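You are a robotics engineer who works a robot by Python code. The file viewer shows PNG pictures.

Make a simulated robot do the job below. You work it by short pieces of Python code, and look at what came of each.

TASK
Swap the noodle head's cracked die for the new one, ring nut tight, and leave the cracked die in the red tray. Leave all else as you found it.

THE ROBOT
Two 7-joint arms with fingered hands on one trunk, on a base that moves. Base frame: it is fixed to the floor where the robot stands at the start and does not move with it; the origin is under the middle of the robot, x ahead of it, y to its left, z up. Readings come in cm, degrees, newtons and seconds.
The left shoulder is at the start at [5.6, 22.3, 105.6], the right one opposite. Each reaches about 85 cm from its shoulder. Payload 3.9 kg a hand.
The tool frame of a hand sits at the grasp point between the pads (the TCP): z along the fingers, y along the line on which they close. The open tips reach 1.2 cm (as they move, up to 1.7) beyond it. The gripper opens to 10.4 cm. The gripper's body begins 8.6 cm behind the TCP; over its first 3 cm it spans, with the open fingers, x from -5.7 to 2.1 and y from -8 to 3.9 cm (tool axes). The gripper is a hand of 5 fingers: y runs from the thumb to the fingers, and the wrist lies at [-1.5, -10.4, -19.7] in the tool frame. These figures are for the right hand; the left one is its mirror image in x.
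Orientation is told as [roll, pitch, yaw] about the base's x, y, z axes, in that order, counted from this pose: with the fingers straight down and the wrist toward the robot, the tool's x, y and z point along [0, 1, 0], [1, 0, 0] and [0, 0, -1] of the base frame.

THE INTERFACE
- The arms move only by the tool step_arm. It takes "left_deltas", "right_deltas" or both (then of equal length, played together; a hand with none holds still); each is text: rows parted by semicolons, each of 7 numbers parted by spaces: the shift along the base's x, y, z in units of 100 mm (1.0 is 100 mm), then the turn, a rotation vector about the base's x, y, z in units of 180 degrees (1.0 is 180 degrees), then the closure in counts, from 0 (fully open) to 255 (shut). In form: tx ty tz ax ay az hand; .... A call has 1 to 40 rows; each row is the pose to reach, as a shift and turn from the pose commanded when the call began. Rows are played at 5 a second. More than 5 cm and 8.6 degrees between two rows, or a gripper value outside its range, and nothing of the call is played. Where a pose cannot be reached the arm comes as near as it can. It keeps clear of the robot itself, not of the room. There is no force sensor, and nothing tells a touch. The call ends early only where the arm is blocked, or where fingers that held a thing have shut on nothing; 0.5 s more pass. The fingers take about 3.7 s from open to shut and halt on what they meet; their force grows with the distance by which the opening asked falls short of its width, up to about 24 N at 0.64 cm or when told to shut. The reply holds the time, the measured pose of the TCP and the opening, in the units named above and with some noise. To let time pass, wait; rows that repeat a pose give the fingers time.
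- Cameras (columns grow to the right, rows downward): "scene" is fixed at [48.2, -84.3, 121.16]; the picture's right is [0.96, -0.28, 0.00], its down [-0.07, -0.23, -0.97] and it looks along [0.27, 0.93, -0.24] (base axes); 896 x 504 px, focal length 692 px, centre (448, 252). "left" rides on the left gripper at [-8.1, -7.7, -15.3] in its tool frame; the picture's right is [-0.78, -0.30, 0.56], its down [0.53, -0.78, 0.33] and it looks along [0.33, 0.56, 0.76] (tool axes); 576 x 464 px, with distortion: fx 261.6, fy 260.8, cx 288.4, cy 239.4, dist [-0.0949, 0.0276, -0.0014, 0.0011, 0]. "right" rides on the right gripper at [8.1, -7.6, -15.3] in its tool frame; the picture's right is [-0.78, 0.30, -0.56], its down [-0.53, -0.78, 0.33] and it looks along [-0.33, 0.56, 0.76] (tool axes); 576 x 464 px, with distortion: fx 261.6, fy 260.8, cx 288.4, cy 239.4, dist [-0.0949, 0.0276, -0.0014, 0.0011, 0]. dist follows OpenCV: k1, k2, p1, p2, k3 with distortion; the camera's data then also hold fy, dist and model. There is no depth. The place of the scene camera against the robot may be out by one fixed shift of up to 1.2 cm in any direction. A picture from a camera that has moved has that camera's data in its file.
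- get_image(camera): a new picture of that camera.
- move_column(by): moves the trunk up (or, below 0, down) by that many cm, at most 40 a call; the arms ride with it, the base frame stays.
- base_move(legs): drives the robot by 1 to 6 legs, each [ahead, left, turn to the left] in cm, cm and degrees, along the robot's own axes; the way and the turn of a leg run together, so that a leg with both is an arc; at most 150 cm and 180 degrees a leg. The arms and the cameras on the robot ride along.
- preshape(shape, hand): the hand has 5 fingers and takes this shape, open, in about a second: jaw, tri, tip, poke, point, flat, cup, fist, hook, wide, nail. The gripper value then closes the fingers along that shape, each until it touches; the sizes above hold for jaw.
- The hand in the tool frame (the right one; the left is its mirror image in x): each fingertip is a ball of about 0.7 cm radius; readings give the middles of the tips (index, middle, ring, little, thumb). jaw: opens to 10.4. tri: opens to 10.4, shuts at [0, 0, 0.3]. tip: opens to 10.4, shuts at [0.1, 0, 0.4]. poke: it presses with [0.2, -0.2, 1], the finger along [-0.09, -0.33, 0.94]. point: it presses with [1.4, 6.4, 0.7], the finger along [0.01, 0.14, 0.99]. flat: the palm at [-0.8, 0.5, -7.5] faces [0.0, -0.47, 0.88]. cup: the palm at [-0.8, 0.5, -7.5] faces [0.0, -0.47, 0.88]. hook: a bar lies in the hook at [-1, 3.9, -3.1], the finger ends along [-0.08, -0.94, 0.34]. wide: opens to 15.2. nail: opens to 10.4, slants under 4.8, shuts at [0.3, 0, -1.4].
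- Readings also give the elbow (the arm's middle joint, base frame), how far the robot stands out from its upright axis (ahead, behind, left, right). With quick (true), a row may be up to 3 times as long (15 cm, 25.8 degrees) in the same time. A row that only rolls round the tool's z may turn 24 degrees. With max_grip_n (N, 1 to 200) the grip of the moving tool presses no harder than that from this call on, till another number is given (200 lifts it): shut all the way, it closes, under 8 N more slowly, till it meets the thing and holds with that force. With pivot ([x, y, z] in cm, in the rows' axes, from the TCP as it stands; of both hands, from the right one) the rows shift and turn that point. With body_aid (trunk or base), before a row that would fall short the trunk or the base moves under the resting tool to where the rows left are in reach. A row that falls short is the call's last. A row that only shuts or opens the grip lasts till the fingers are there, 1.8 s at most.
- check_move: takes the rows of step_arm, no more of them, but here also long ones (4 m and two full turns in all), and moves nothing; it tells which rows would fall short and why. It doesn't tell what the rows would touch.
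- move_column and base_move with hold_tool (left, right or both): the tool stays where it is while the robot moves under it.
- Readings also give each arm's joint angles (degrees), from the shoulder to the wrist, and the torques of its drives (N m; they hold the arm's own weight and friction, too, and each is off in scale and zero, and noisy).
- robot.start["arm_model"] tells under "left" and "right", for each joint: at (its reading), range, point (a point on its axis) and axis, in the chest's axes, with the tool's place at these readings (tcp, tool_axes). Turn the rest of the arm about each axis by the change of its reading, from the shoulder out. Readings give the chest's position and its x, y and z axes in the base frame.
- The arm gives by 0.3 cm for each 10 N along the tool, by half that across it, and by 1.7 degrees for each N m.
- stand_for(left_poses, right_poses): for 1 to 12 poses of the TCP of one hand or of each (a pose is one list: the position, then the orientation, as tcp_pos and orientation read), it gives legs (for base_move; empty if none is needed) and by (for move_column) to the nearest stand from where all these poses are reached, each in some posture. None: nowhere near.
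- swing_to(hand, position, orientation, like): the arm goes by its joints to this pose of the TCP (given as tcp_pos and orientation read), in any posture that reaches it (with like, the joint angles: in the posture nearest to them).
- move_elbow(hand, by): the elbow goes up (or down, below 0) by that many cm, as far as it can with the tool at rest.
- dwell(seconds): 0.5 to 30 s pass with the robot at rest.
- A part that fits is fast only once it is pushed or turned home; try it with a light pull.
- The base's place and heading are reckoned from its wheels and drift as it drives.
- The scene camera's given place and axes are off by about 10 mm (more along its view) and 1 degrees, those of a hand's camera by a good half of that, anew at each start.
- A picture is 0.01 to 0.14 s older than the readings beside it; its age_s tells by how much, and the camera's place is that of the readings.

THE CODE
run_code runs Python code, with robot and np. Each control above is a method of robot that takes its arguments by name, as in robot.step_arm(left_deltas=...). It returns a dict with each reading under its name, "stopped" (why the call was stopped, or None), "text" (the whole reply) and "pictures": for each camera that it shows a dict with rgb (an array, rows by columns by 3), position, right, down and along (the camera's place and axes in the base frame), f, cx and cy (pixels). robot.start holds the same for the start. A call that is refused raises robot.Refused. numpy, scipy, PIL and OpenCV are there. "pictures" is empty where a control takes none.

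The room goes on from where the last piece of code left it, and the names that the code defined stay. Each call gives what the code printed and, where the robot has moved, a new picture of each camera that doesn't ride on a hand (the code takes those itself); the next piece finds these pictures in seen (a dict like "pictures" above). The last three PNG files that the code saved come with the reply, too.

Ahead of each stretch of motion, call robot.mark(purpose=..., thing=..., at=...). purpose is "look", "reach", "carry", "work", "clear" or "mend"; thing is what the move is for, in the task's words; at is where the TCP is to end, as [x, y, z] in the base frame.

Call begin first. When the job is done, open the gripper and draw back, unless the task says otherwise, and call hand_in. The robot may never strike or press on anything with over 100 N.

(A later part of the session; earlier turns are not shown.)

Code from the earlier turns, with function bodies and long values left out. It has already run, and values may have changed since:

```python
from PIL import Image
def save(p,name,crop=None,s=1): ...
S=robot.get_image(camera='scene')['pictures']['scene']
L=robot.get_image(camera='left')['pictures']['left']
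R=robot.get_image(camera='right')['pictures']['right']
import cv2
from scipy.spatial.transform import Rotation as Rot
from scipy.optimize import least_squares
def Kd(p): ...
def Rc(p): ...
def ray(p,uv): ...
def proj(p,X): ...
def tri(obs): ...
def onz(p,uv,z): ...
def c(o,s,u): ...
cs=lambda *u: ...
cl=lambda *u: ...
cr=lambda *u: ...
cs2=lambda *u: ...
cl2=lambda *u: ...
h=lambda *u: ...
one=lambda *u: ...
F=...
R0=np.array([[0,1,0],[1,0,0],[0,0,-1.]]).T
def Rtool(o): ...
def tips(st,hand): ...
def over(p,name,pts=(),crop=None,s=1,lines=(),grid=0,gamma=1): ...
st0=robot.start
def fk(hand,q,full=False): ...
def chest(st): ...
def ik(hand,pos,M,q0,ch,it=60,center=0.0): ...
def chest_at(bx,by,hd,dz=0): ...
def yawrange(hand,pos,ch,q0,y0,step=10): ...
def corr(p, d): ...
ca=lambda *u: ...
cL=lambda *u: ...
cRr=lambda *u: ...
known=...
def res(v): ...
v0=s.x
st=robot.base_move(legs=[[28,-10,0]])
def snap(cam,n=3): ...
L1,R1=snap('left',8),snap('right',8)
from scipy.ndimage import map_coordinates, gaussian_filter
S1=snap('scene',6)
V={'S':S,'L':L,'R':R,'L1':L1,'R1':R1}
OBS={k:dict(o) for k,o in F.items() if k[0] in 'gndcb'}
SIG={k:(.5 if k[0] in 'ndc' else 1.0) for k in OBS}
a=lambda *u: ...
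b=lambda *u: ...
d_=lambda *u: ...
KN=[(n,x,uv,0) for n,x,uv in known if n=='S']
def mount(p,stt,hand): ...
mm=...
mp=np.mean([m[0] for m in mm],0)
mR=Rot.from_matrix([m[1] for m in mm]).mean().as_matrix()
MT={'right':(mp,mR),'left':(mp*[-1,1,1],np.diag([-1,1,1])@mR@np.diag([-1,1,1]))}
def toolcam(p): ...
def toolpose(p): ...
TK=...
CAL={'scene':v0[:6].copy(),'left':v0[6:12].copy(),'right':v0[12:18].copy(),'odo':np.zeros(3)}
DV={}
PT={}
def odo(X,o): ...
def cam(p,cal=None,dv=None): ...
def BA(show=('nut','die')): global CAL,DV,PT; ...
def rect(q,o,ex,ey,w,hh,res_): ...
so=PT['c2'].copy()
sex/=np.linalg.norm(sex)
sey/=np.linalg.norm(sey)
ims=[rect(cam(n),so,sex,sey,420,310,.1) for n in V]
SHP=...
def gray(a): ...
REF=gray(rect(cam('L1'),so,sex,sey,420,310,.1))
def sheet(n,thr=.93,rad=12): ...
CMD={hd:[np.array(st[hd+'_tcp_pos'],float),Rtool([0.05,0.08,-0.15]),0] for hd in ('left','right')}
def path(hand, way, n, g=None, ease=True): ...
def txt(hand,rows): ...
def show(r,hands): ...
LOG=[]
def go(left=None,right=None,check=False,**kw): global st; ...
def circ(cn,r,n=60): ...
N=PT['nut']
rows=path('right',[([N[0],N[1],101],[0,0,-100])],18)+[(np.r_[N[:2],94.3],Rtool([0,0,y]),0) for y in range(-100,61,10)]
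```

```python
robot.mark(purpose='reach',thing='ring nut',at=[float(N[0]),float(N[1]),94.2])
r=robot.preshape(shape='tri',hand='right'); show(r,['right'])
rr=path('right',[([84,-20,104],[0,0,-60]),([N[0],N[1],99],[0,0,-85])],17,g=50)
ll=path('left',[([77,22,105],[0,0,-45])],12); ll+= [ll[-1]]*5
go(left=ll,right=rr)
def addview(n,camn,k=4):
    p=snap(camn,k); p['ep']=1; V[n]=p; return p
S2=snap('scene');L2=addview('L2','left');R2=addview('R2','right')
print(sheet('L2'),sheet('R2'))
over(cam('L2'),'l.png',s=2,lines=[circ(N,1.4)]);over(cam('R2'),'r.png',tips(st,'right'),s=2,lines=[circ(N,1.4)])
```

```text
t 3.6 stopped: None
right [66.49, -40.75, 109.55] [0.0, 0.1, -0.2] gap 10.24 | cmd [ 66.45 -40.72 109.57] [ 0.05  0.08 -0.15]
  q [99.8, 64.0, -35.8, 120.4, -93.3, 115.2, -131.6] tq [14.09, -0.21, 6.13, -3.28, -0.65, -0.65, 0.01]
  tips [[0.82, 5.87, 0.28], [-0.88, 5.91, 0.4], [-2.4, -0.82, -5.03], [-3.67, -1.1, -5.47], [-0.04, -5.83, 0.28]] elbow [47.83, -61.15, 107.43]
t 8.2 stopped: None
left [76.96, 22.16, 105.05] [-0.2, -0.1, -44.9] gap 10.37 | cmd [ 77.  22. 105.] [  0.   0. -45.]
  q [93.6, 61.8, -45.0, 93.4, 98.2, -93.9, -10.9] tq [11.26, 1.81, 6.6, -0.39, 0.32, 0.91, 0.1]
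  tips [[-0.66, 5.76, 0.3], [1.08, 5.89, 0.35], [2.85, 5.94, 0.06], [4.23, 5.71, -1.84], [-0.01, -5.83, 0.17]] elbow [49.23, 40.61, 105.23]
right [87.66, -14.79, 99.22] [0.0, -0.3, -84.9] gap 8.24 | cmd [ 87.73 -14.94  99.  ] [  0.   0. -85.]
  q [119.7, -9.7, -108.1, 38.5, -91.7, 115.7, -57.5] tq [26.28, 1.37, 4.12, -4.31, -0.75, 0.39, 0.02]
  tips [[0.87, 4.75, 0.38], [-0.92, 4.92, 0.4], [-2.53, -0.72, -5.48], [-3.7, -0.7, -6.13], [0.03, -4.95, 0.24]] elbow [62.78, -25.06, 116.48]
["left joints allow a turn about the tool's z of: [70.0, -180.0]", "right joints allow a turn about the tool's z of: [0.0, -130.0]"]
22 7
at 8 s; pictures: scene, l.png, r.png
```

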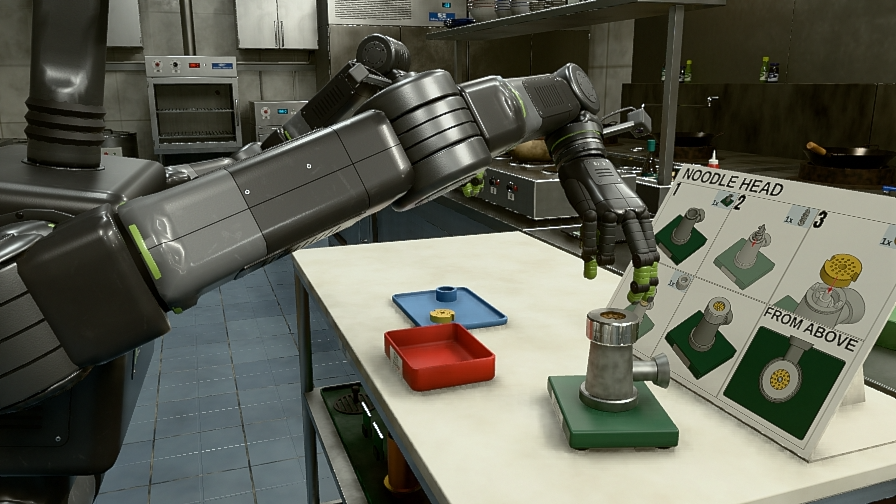

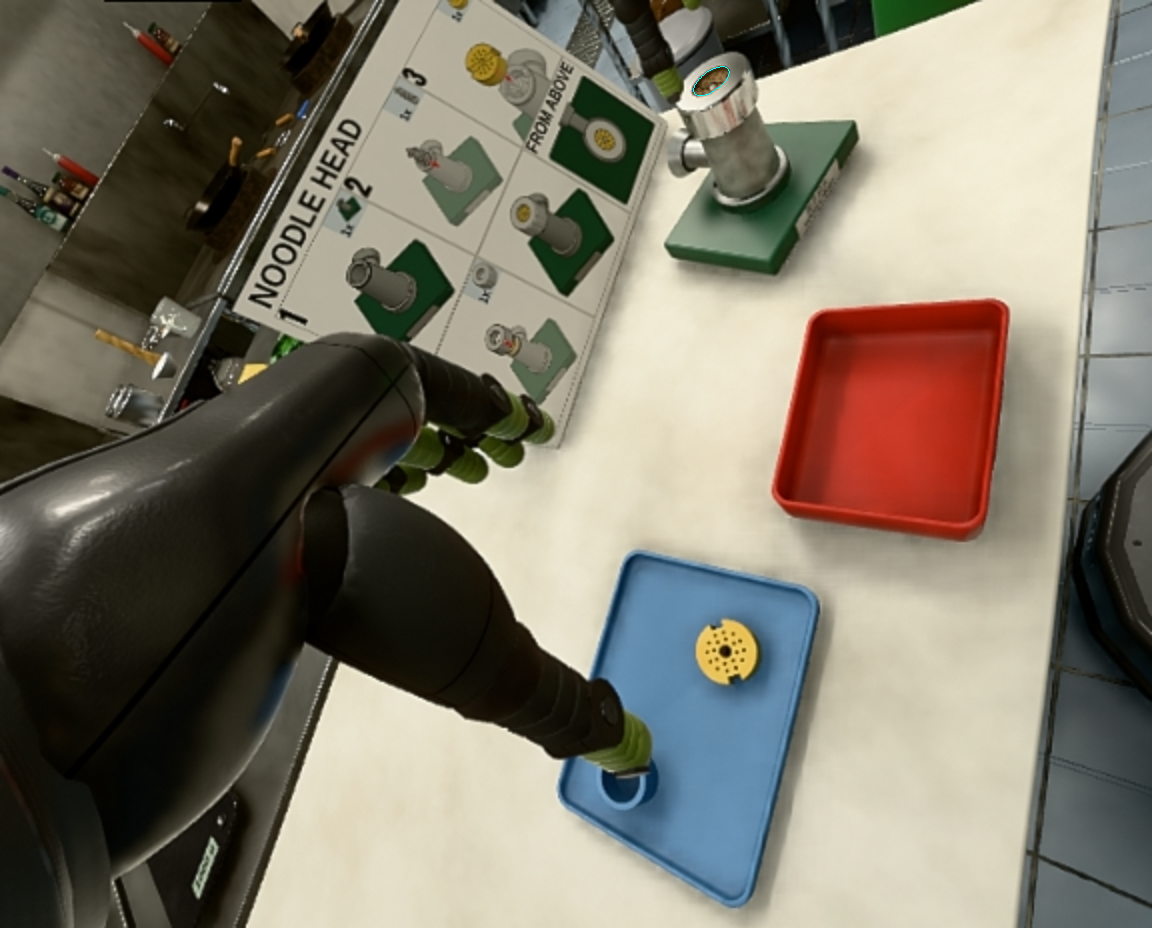

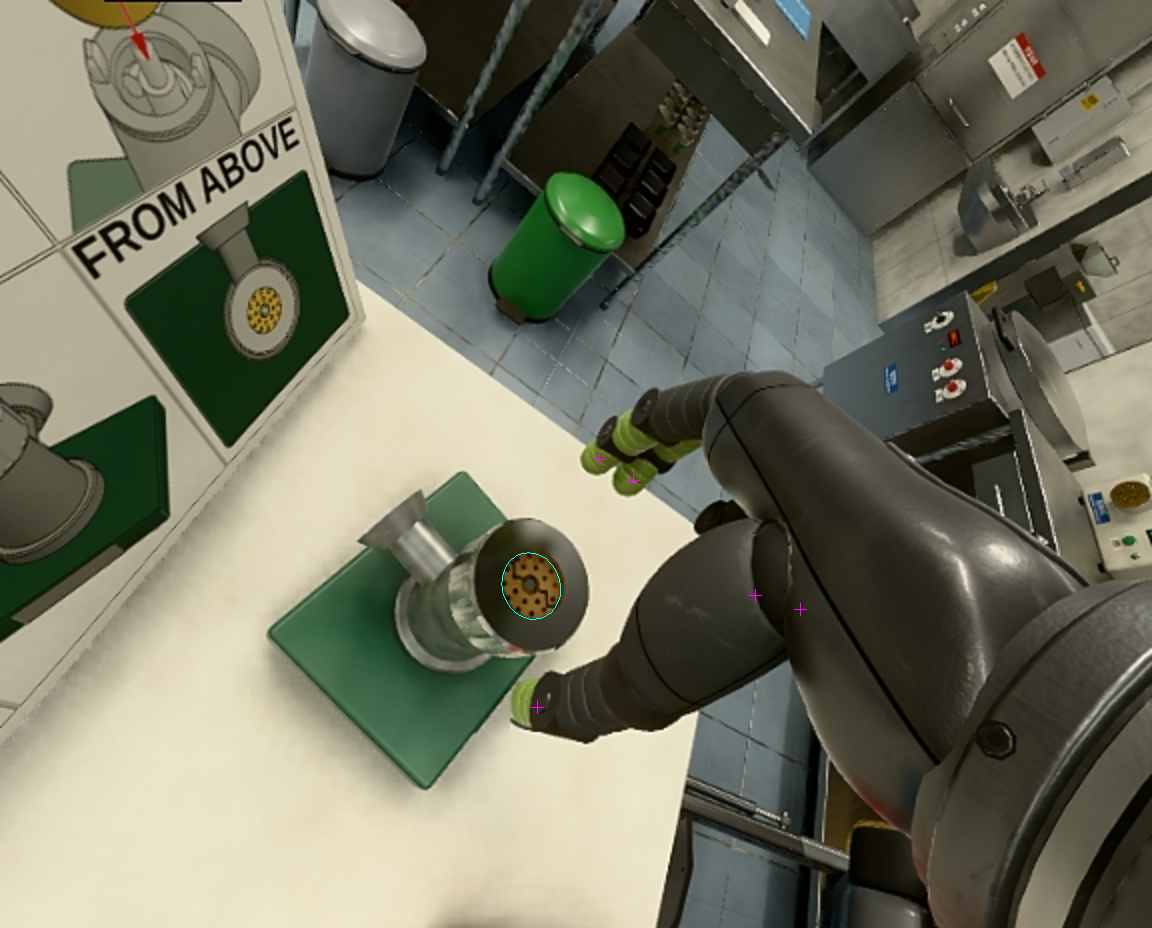

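```python
def sample(img,uv): return map_coordinates(img,[uv[:,1],uv[:,0]],order=3,mode='nearest')
def fitc(q,cn,r,feat,sign=-1,w=.35,angs=None,fixr=False,it=2):
    img=feat(np.asarray(q['rgb'],float)); cn=np.array(cn,float); angs=np.radians(np.arange(0,360,6) if angs is None else angs)
    for _ in range(it):
        rs=np.linspace(r-w,r+w,41); U=np.c_[np.cos(angs),np.sin(angs),0*angs]
        X=cn+rs[None,:,None]*U[:,None,:]; val=sample(img,proj(q,X.reshape(-1,3))).reshape(len(angs),-1)
        g=np.gradient(val,axis=1); g=abs(g) if sign==0 else sign*g; k=g.argmax(1); P=X[np.arange(len(angs)),k][(k>0)&(k<40)]
        s=least_squares(lambda v:np.linalg.norm(P[:,:2]-v[:2],axis=1)-(r if fixr else v[2]),np.r_[cn[:2],r],loss='soft_l1',f_scale=.02)
        cn[:2]=s.x[:2]; r=r if fixr else s.x[2]
    return cn,r,np.median(abs(s.fun)),P
blue=lambda a:a[...,2]; yel=lambda a:a[...,0]-a[...,2]; lum=lambda a:a.mean(-1)
for n in ('S','L','R','L1','R1','L2','R2'):
    cn,r_,e,P=fitc(cam(n),N,1.4,blue); uv=proj(cam(n),cn)[0]; print(n,cn,round(r_,3),round(e,3),uv,OBS['nut'].get(n))
    OBS['nut'][n]=uv
SIG['nut']=.3
for n in ('L','L1','L2'):
    cn,r_,e,P=fitc(cam(n),PT['die'],.33,lum,+1,.25); uv=proj(cam(n),cn)[0]; print(n,cn,round(r_,3),round(e,3),uv,OBS['die'].get(n)); OBS['die'][n]=uv
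BA()
N=PT['nut']
print(toolpose(R2)[0],st['right_tcp_pos'],toolpose(L2)[0],st['left_tcp_pos'])
over(cam('R2'),'r.png',tips(st,'right'),crop=(190,200,360,380),s=6,lines=[circ(N,1.4),circ(N,2.93)],gamma=.7)
over(cam(S2),'a.png',tips(st,'right'),crop=(560,230,680,360),s=8,lines=[circ(N,1.4)])
over(R2,'l.png',crop=(25,0,140,90),s=9)
```

```text
S [ 87.74 -15.03  95.11] 1.037 0.048 [612.62 315.2 ] [612.33 315.  ]
L [ 87.7  -14.94  95.11] 1.094 0.045 [442.9   56.95] [442.88  57.  ]
R [ 87.82 -14.87  95.11] 1.092 0.058 [260.85  53.51] [260.72  53.61]
L1 [ 87.64 -14.82  95.11] 1.13 0.04 [505.86 213.33] [506.5  212.36]
R1 [ 87.7  -14.92  95.11] 1.171 0.069 [127.78  74.79] [128.36  74.64]
L2 [ 87.78 -15.4   95.11] 1.332 0.068 [355.66  37.97] None
R2 [ 87.67 -14.88  95.11] 1.231 0.109 [265.88 293.24] None
L [78.35 24.14 83.71] 0.357 0.012 [304.89 250.99] [304.88 251.  ]
L1 [78.32 24.16 83.71] 0.401 0.003 [308.36 401.66] [308.38 401.5 ]
L2 [78.41 24.02 83.71] 0.424 0.012 [362.2  325.26] None
scene [-0.21 -0.36  2.44 -0.09 -0.24  0.2 ] +- [0.18 0.13 0.16 0.1  0.12 0.09]
left [ 0.44  0.74  1.33  0.01 -0.15 -0.18] +- [0.07 0.07 0.09 0.11 0.12 0.1 ]
right [ 0.06 -0.07 -0.33 -0.83 -0.39 -0.  ] +- [0.07 0.07 0.09 0.1  0.12 0.1 ]
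odo [ 0.1   0.6  -0.25] +- [0.09 0.19 0.1 ]
{'S': 0.19, 'L': 0.31, 'R': 0.25, 'L1': 0.19, 'R1': 0.2, 'L2': 0.37, 'R2': 0.2}
nut [ 87.6  -14.92  95.06] +- [0.05 0.06 0.07] {'S': [-0.7, -0.2], 'L': [-0.2, 0.1], 'R': [-0.1, 0.5], 'L1': [0.0, -0.7], 'R1': [-0.1, 0.1], 'L2': [-0.6, 2.1], 'R2': [0.5, -0.3]}
die [78.35 24.02 83.74] +- [0.1  0.09 0.14] {'S': [0.1, -0.1], 'L': [0.1, 0.0], 'L1': [-0.1, -0.2], 'L2': [0.3, 0.1]}
[ 87.77 -14.77  99.02] [87.66, -14.79, 99.22] [ 77.08  22.25 104.98] [76.96, 22.16, 105.05]
at 8 s; pictures: r.png, a.png, l.png
```

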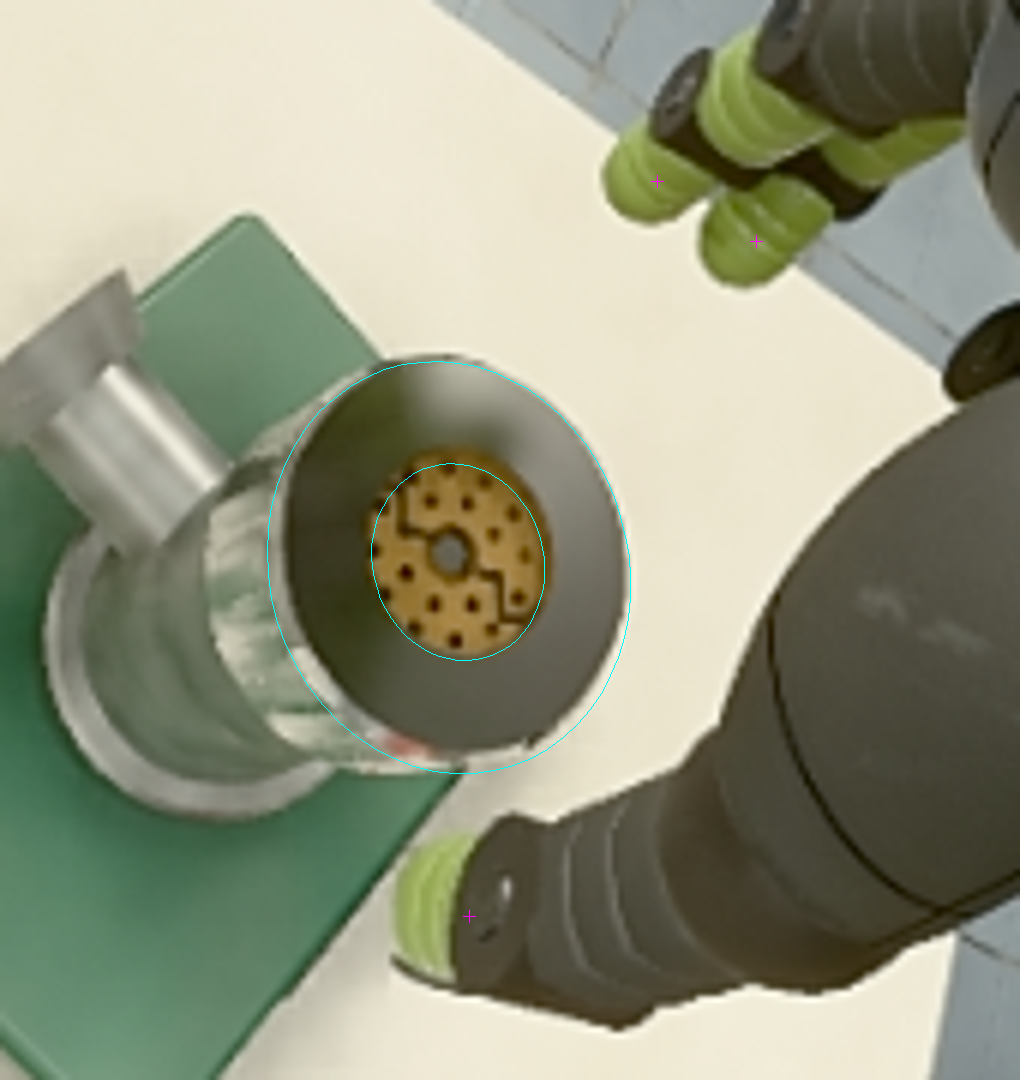

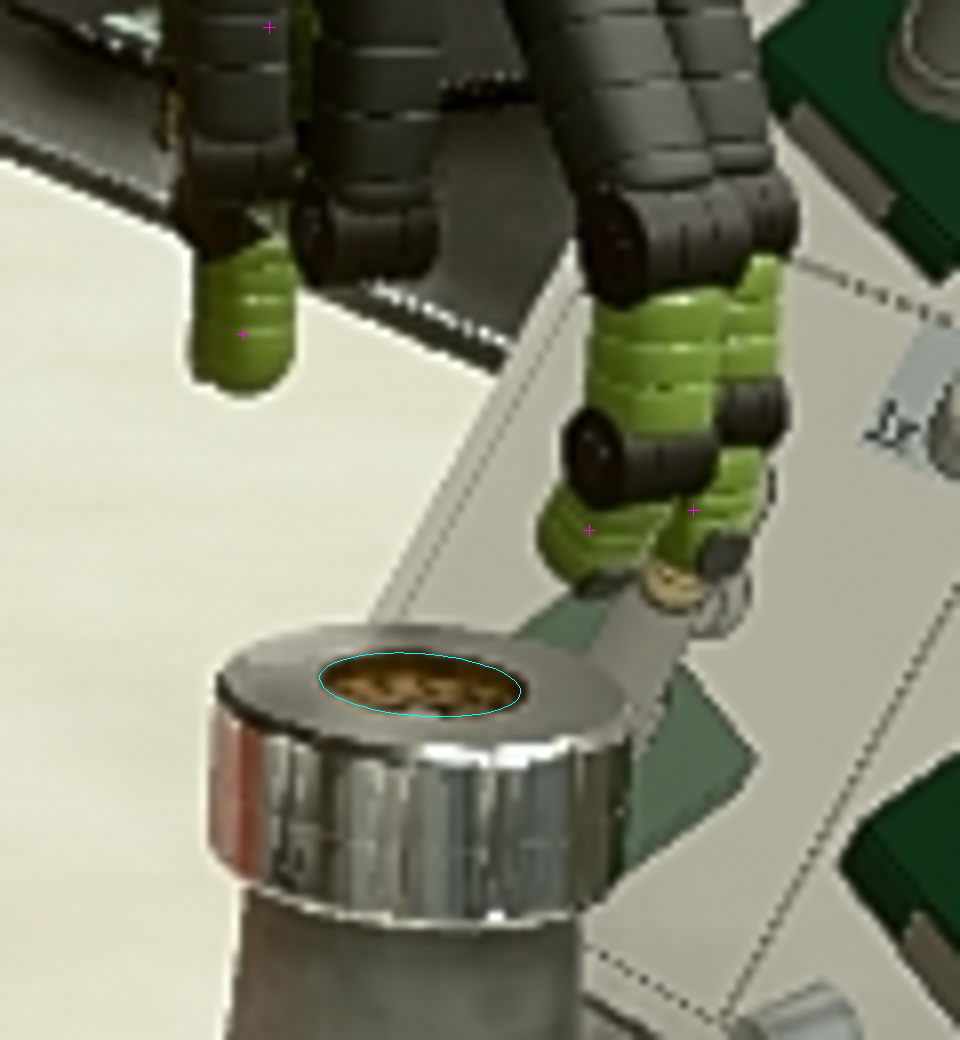

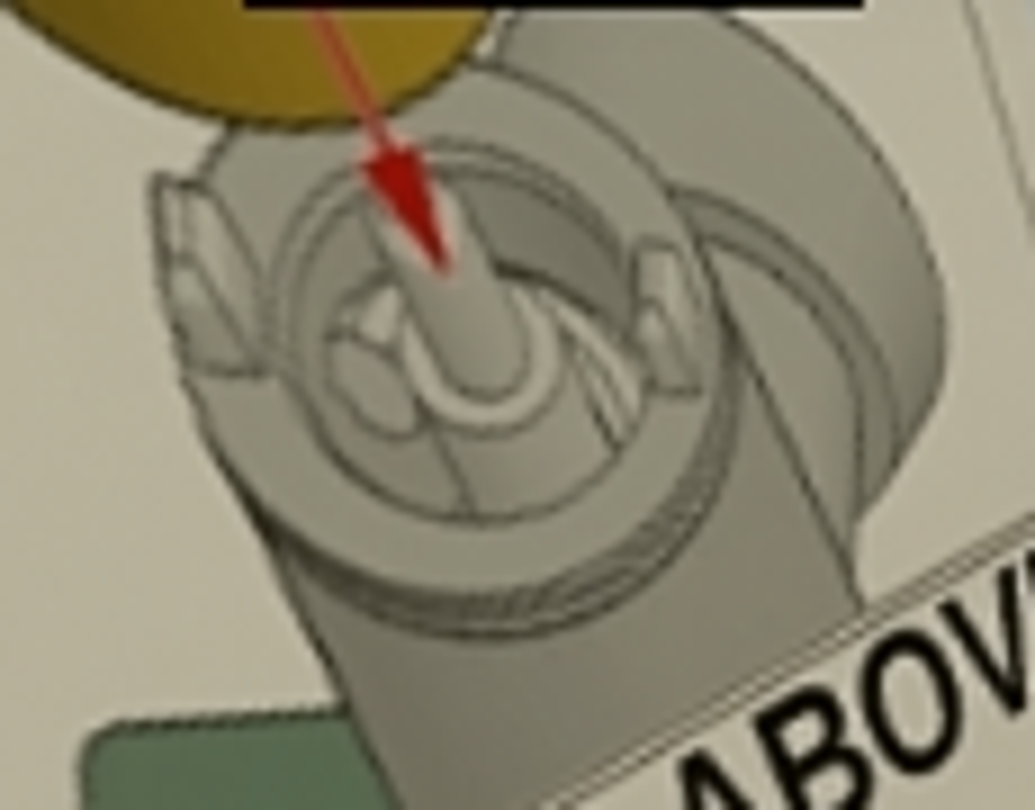

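```python
sat=lambda a:(a[...,0]-a[...,2])/(a[...,0]+a[...,2]+30)
for n in ('S','L','R','L1','R1','L2','R2'):
    cn,r_,e,P=fitc(cam(n),N,1.45,blue if n!='R2' else sat,1 if n!='R2' else -1); uv=proj(cam(n),cn)[0]; print(n,cn,round(r_,3),round(e,3),uv)
    OBS['nut'][n]=uv
BA()
N=PT['nut']
over(cam('R2'),'r.png',tips(st,'right'),crop=(190,200,360,380),s=6,lines=[circ(N,1.45),circ(N,2.75)],gamma=.7)
over(cam(S2),'a.png',tips(st,'right'),crop=(560,230,680,360),s=8,lines=[circ(N,1.45)])
```

```text
S [ 87.69 -14.88  95.06] 1.463 0.042 [612.53 314.87]
L [ 87.66 -14.89  95.06] 1.436 0.023 [442.27  57.04]
R [ 87.68 -14.93  95.06] 1.469 0.041 [260.93  53.93]
L1 [ 87.63 -14.95  95.06] 1.482 0.013 [505.98 212.24]
R1 [ 87.7  -14.96  95.06] 1.446 0.016 [128.46  74.82]
L2 [ 87.68 -14.91  95.06] 1.463 0.03 [354.52  40.32]
R2 [ 87.66 -15.04  95.06] 1.508 0.02 [266.34 291.26]
scene [-0.06 -0.26  2.34 -0.01 -0.32  0.16] +- [0.17 0.12 0.15 0.09 0.11 0.09]
left [ 0.45  0.7   1.21 -0.01 -0.2  -0.17] +- [0.07 0.07 0.09 0.1  0.11 0.09]
right [ 0.06 -0.05 -0.37 -0.82 -0.38  0.14] +- [0.06 0.07 0.09 0.1  0.12 0.09]
odo [ 0.08  0.41 -0.14] +- [0.09 0.18 0.1 ]
{'S': 0.16, 'L': 0.29, 'R': 0.24, 'L1': 0.18, 'R1': 0.17, 'L2': 0.16, 'R2': 0.1}
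nut [ 87.68 -15.    95.12] +- [0.05 0.06 0.07] {'S': [-0.1, 0.0], 'L': [0.1, -0.1], 'R': [-0.0, 0.1], 'L1': [-0.3, -0.3], 'R1': [-0.1, 0.2], 'L2': [-0.0, -0.1], 'R2': [0.1, 0.0]}
die [78.33 24.01 83.77] +- [0.1  0.09 0.13] {'S': [-0.0, -0.0], 'L': [-0.1, 0.0], 'L1': [-0.0, -0.1], 'L2': [0.1, -0.0]}
at 8 s; pictures: r.png, a.png
```

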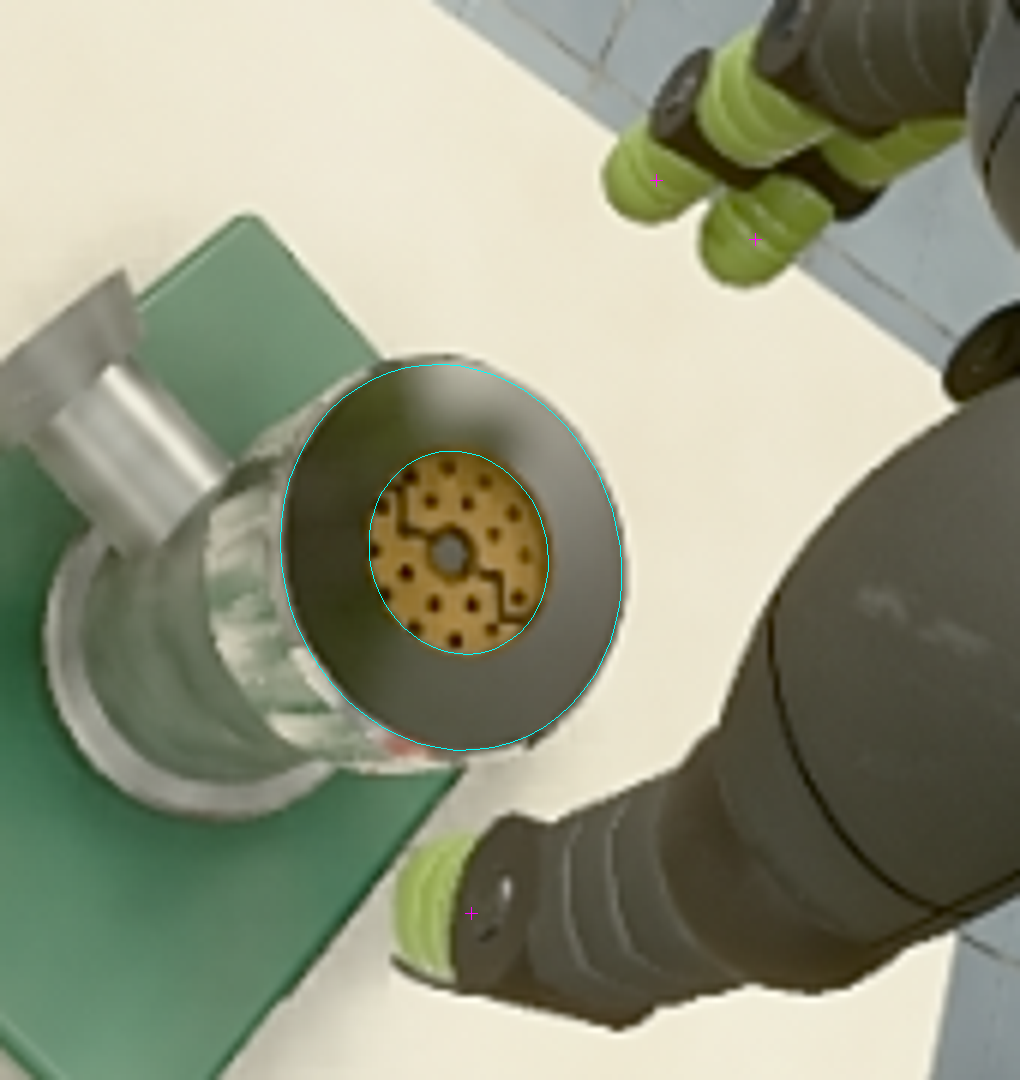

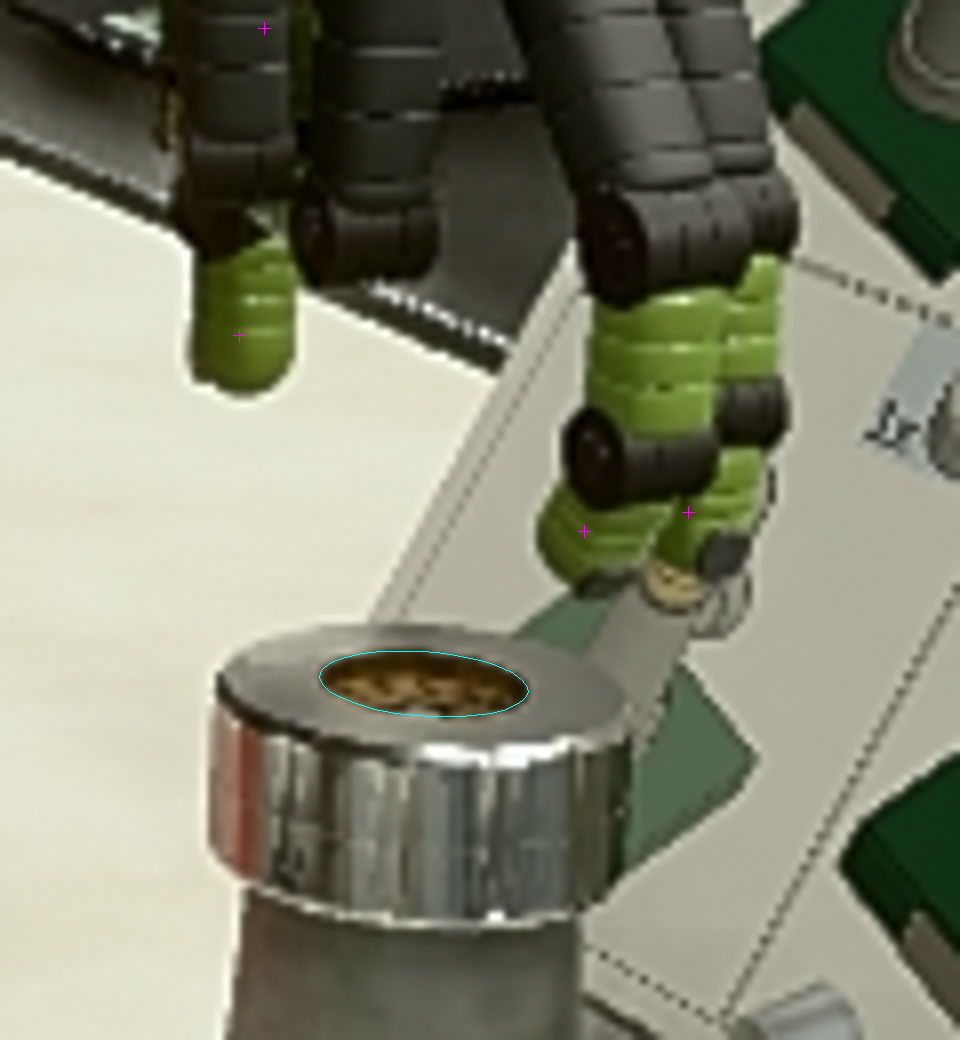

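```python
AX=np.array([87.66,-15.12])
rr=path('right',[([*AX,94.1],[0,0,-84])],5,g=70)
rr+=[(rr[-1][0],rr[-1][1],255)]
go(right=rr)
S3=snap('scene');R3=addview('R3','right');print(sheet('R3'),toolpose(R3)[0])
print(fitc(cam('R3'),N,1.5,sat,-1)[:3])
over(cam('R3'),'r.png',tips(st,'right'),crop=(190,180,380,370),s=5,lines=[circ(N,1.5),circ(N,2.75)],gamma=.7)
over(cam(S3),'a.png',tips(st,'right'),crop=(530,260,700,460),s=5,lines=[circ(N,1.45)])
```

```text
t 11.2 stopped: None
right [87.59, -15.14, 94.2] [0.0, -0.2, -84.0] gap 4.8 | cmd [ 87.66 -15.12  94.1 ] [  0.   0. -84.]
  q [115.2, -6.3, -106.5, 46.1, -94.4, 113.1, -52.0] tq [26.93, 1.52, 5.11, -3.25, -0.7, 0.61, 0.06]
  tips [[0.87, 3.22, 0.34], [-0.85, 3.22, 0.41], [-2.53, -0.59, -5.91], [-3.61, -0.86, -6.6], [0.17, -3.37, 0.3]] elbow [63.54, -27.02, 114.01]
["right joints allow a turn about the tool's z of: [10.0, -130.0]"]
6 [ 87.66 -15.01  94.23]
(array([ 87.64, -15.1 ,  95.12]), np.float64(1.521704405194906), np.float64(0.06621793670087017))
at 11 s; pictures: scene, r.png, a.png
```

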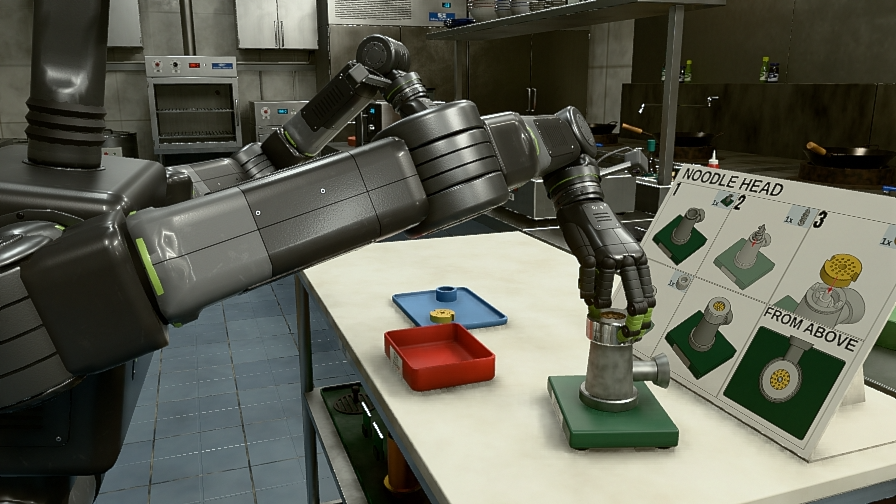

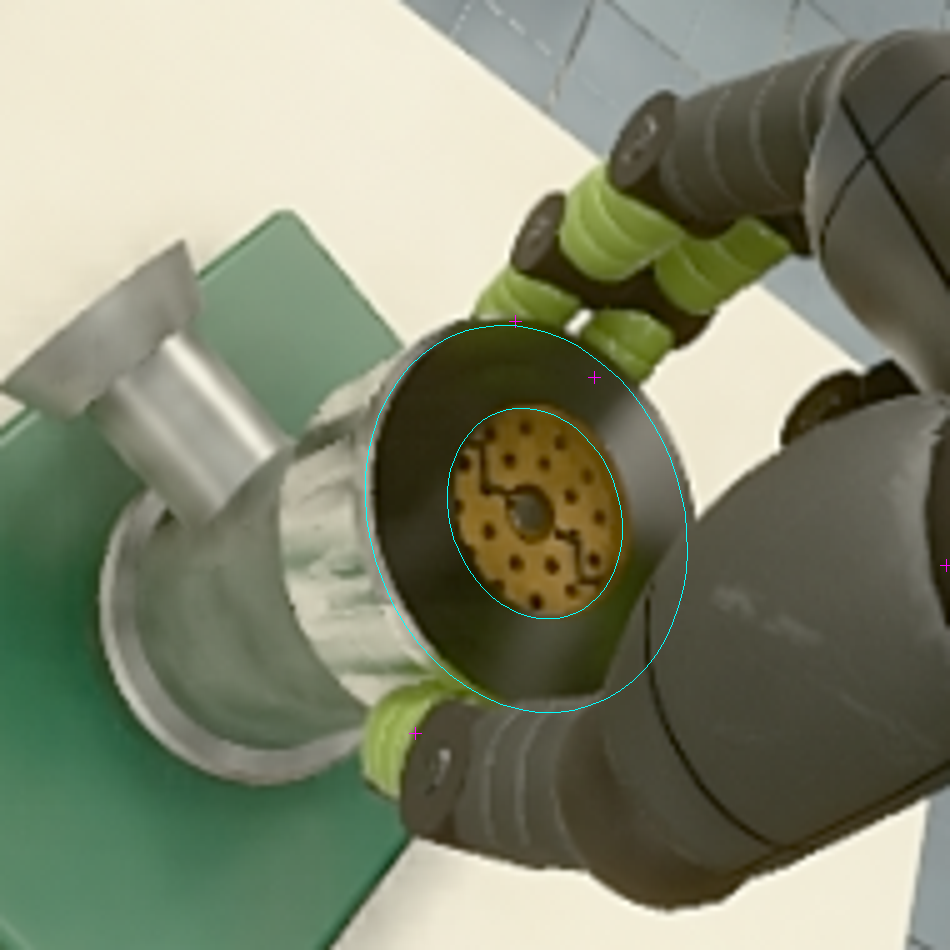

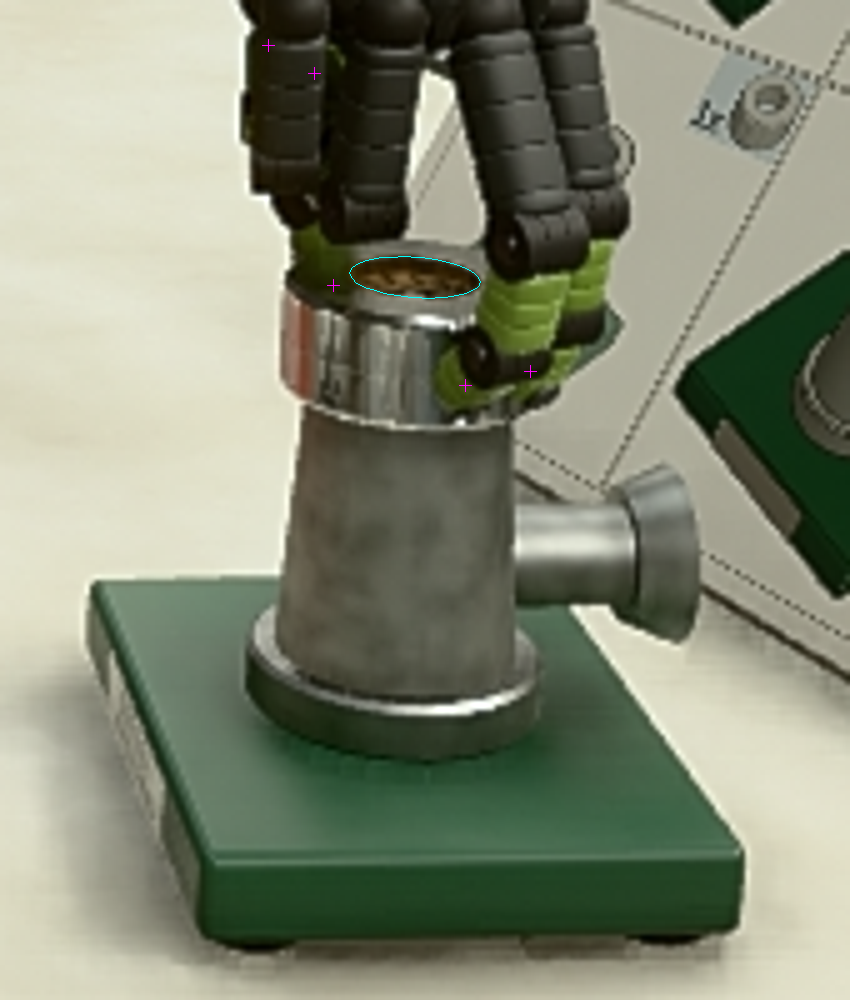

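```python
robot.mark(purpose='work',thing='ring nut (unscrew)',at=[87.7,-15.1,94.2])
rr=[(np.r_[AX,94.1],Rtool([0,0,y]),255) for y in (-81,-76,-71,-66)]
go(right=rr)
def shift(p0,p1,box,rad=8):
    x0,y0,x1,y1=box; a=gray(np.asarray(p0['rgb'],np.float32))[y0:y1,x0:x1]; b=gray(np.asarray(p1['rgb'],np.float32))[y0-rad:y1+rad,x0-rad:x1+rad]
    m=cv2.matchTemplate(b,a,cv2.TM_CCOEFF_NORMED); y,x=np.unravel_index(m.argmax(),m.shape)
    if not(0<x<2*rad and 0<y<2*rad): return 'far'
    return np.round([x-rad+.5*(m[y,x-1]-m[y,x+1])/(m[y,x-1]-2*m[y,x]+m[y,x+1]),y-rad+.5*(m[y-1,x]-m[y+1,x])/(m[y-1,x]-2*m[y,x]+m[y+1,x]),m.max()],2)
def basecheck(p): print('base shift px',shift(S2,p,(560,420,590,455)),shift(S2,p,(660,418,690,452)),shift(S2,p,(540,368,565,395)),'nut lower edge',shift(S2,p,(582,333,600,350)))
S4=snap('scene');R4=snap('right');basecheck(S4);print(toolpose(R4)[0])
def side(ps,name,crop,s,**k):
    ims=[over(p,None,crop=crop,s=s,**k) for p in ps]; Image.fromarray(np.hstack([np.asarray(i) for i in ims])).save(name)
side([R3,R4],'r.png',(220,200,350,350),5,gamma=.7);side([S3,S4],'a.png',(570,285,670,370),7)
```

```text
t 12.3 stopped: None
right [87.56, -15.16, 94.22] [-0.3, -0.1, -66.2] gap 4.69 | cmd [ 87.66 -15.12  94.1 ] [  0.   0. -66.]
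  q [117.1, 0.4, -104.8, 60.8, -99.0, 106.5, -60.4] tq [26.41, 0.59, 7.3, -3.11, -0.63, 0.35, 0.01]
  tips [[0.87, 3.22, 0.34], [-0.85, 3.22, 0.41], [-2.4, -0.43, -6.56], [-3.7, -0.55, -7.0], [0.17, -3.37, 0.3]] elbow [63.69, -30.91, 114.95]
["right joints allow a turn about the tool's z of: [30.0, -110.0]"]
base shift px [ 0.06 -0.06  1.  ] [0.01 0.01 1.  ] [ 0.02 -0.03  1.  ] nut lower edge [-0.12  0.03  0.99]
[ 87.66 -14.98  94.29]
at 12 s; pictures: scene, r.png, a.png
```

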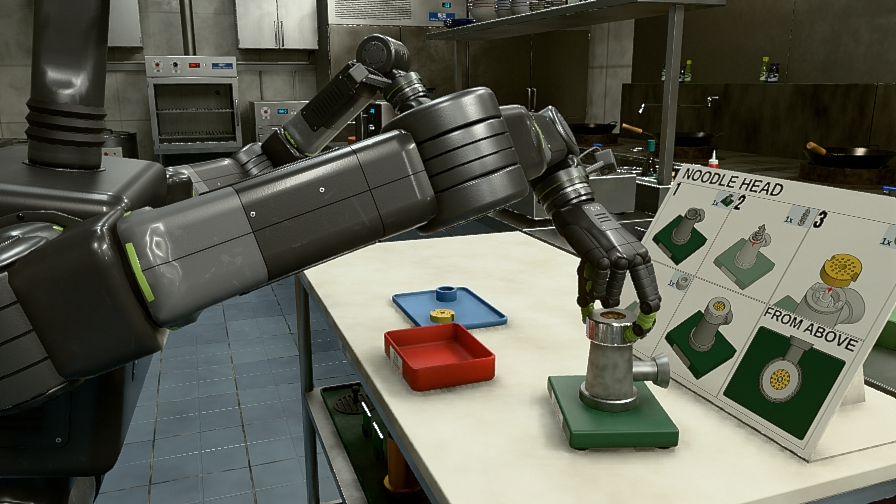

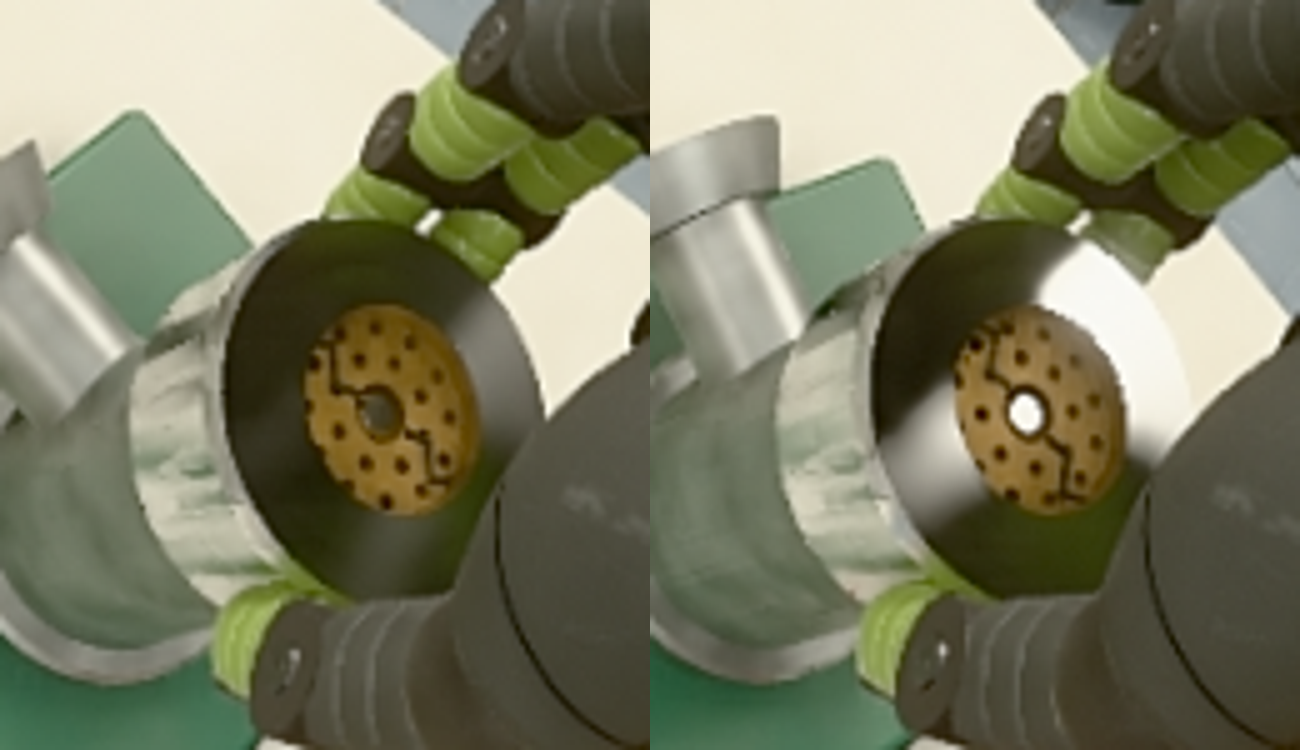

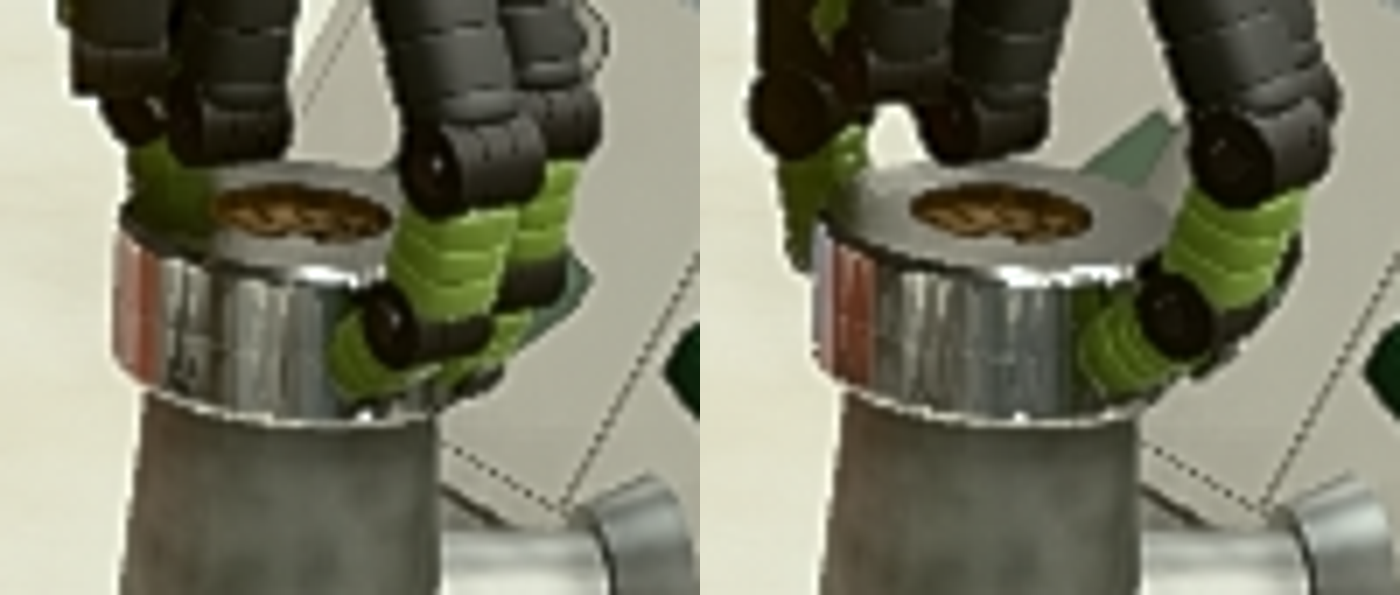

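```python
def turn(y0,y1,z0,z1,g=255,step=12,xy=None,g1=None):
    xy=AX if xy is None else xy; n=max(2,int(np.ceil(abs(y1-y0)/step))+1); w=np.ones(n); w[0]=w[-1]=.5; t=np.cumsum(w)/w.sum()
    return [(np.r_[xy,z0+(z1-z0)*s],Rtool([0,0,y0+(y1-y0)*s]),g) for s in t]
try: go(right=turn(-66,36,94.1,94.25))
except robot.Refused as e:
    print(e); go(right=turn(-66,36,94.1,94.25,step=8.4))
S5=snap('scene');R5=addview('R5','right');print(sheet('R5'));basecheck(S5);print(toolpose(R5)[0])
side([R4,R5],'r.png',(220,200,350,350),5,gamma=.7);side([cam(S2),cam(S5)],'a.png',(570,285,670,370),7,lines=[circ(N,1.47),circ(N-[0,0,2.6],2.85)])
```

```text
t 14.8 stopped: None
right [87.66, -15.11, 94.39] [0.1, 0.1, 36.1] gap 4.6 | cmd [ 87.66 -15.12  94.25] [ 0.  0. 36.]
  q [112.1, 29.0, -93.9, 85.3, -92.8, 58.7, -156.4] tq [27.24, -0.35, 12.77, -2.57, -0.38, -1.07, 0.02]
  tips [[0.87, 3.22, 0.34], [-0.85, 3.22, 0.41], [-2.59, -0.4, -6.48], [-3.7, -0.55, -7.0], [-0.01, -3.37, 0.32]] elbow [61.53, -46.55, 112.21]
["right joints allow a turn about the tool's z of: [130.0, -10.0]"]
15
base shift px [-0.01 -0.03  1.  ] [-0.    0.03  1.  ] [-0.05 -0.03  1.  ] nut lower edge [ 0.08 -0.43  0.99]
[ 87.66 -15.09  94.31]
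at 15 s; pictures: scene, r.png, a.png
```

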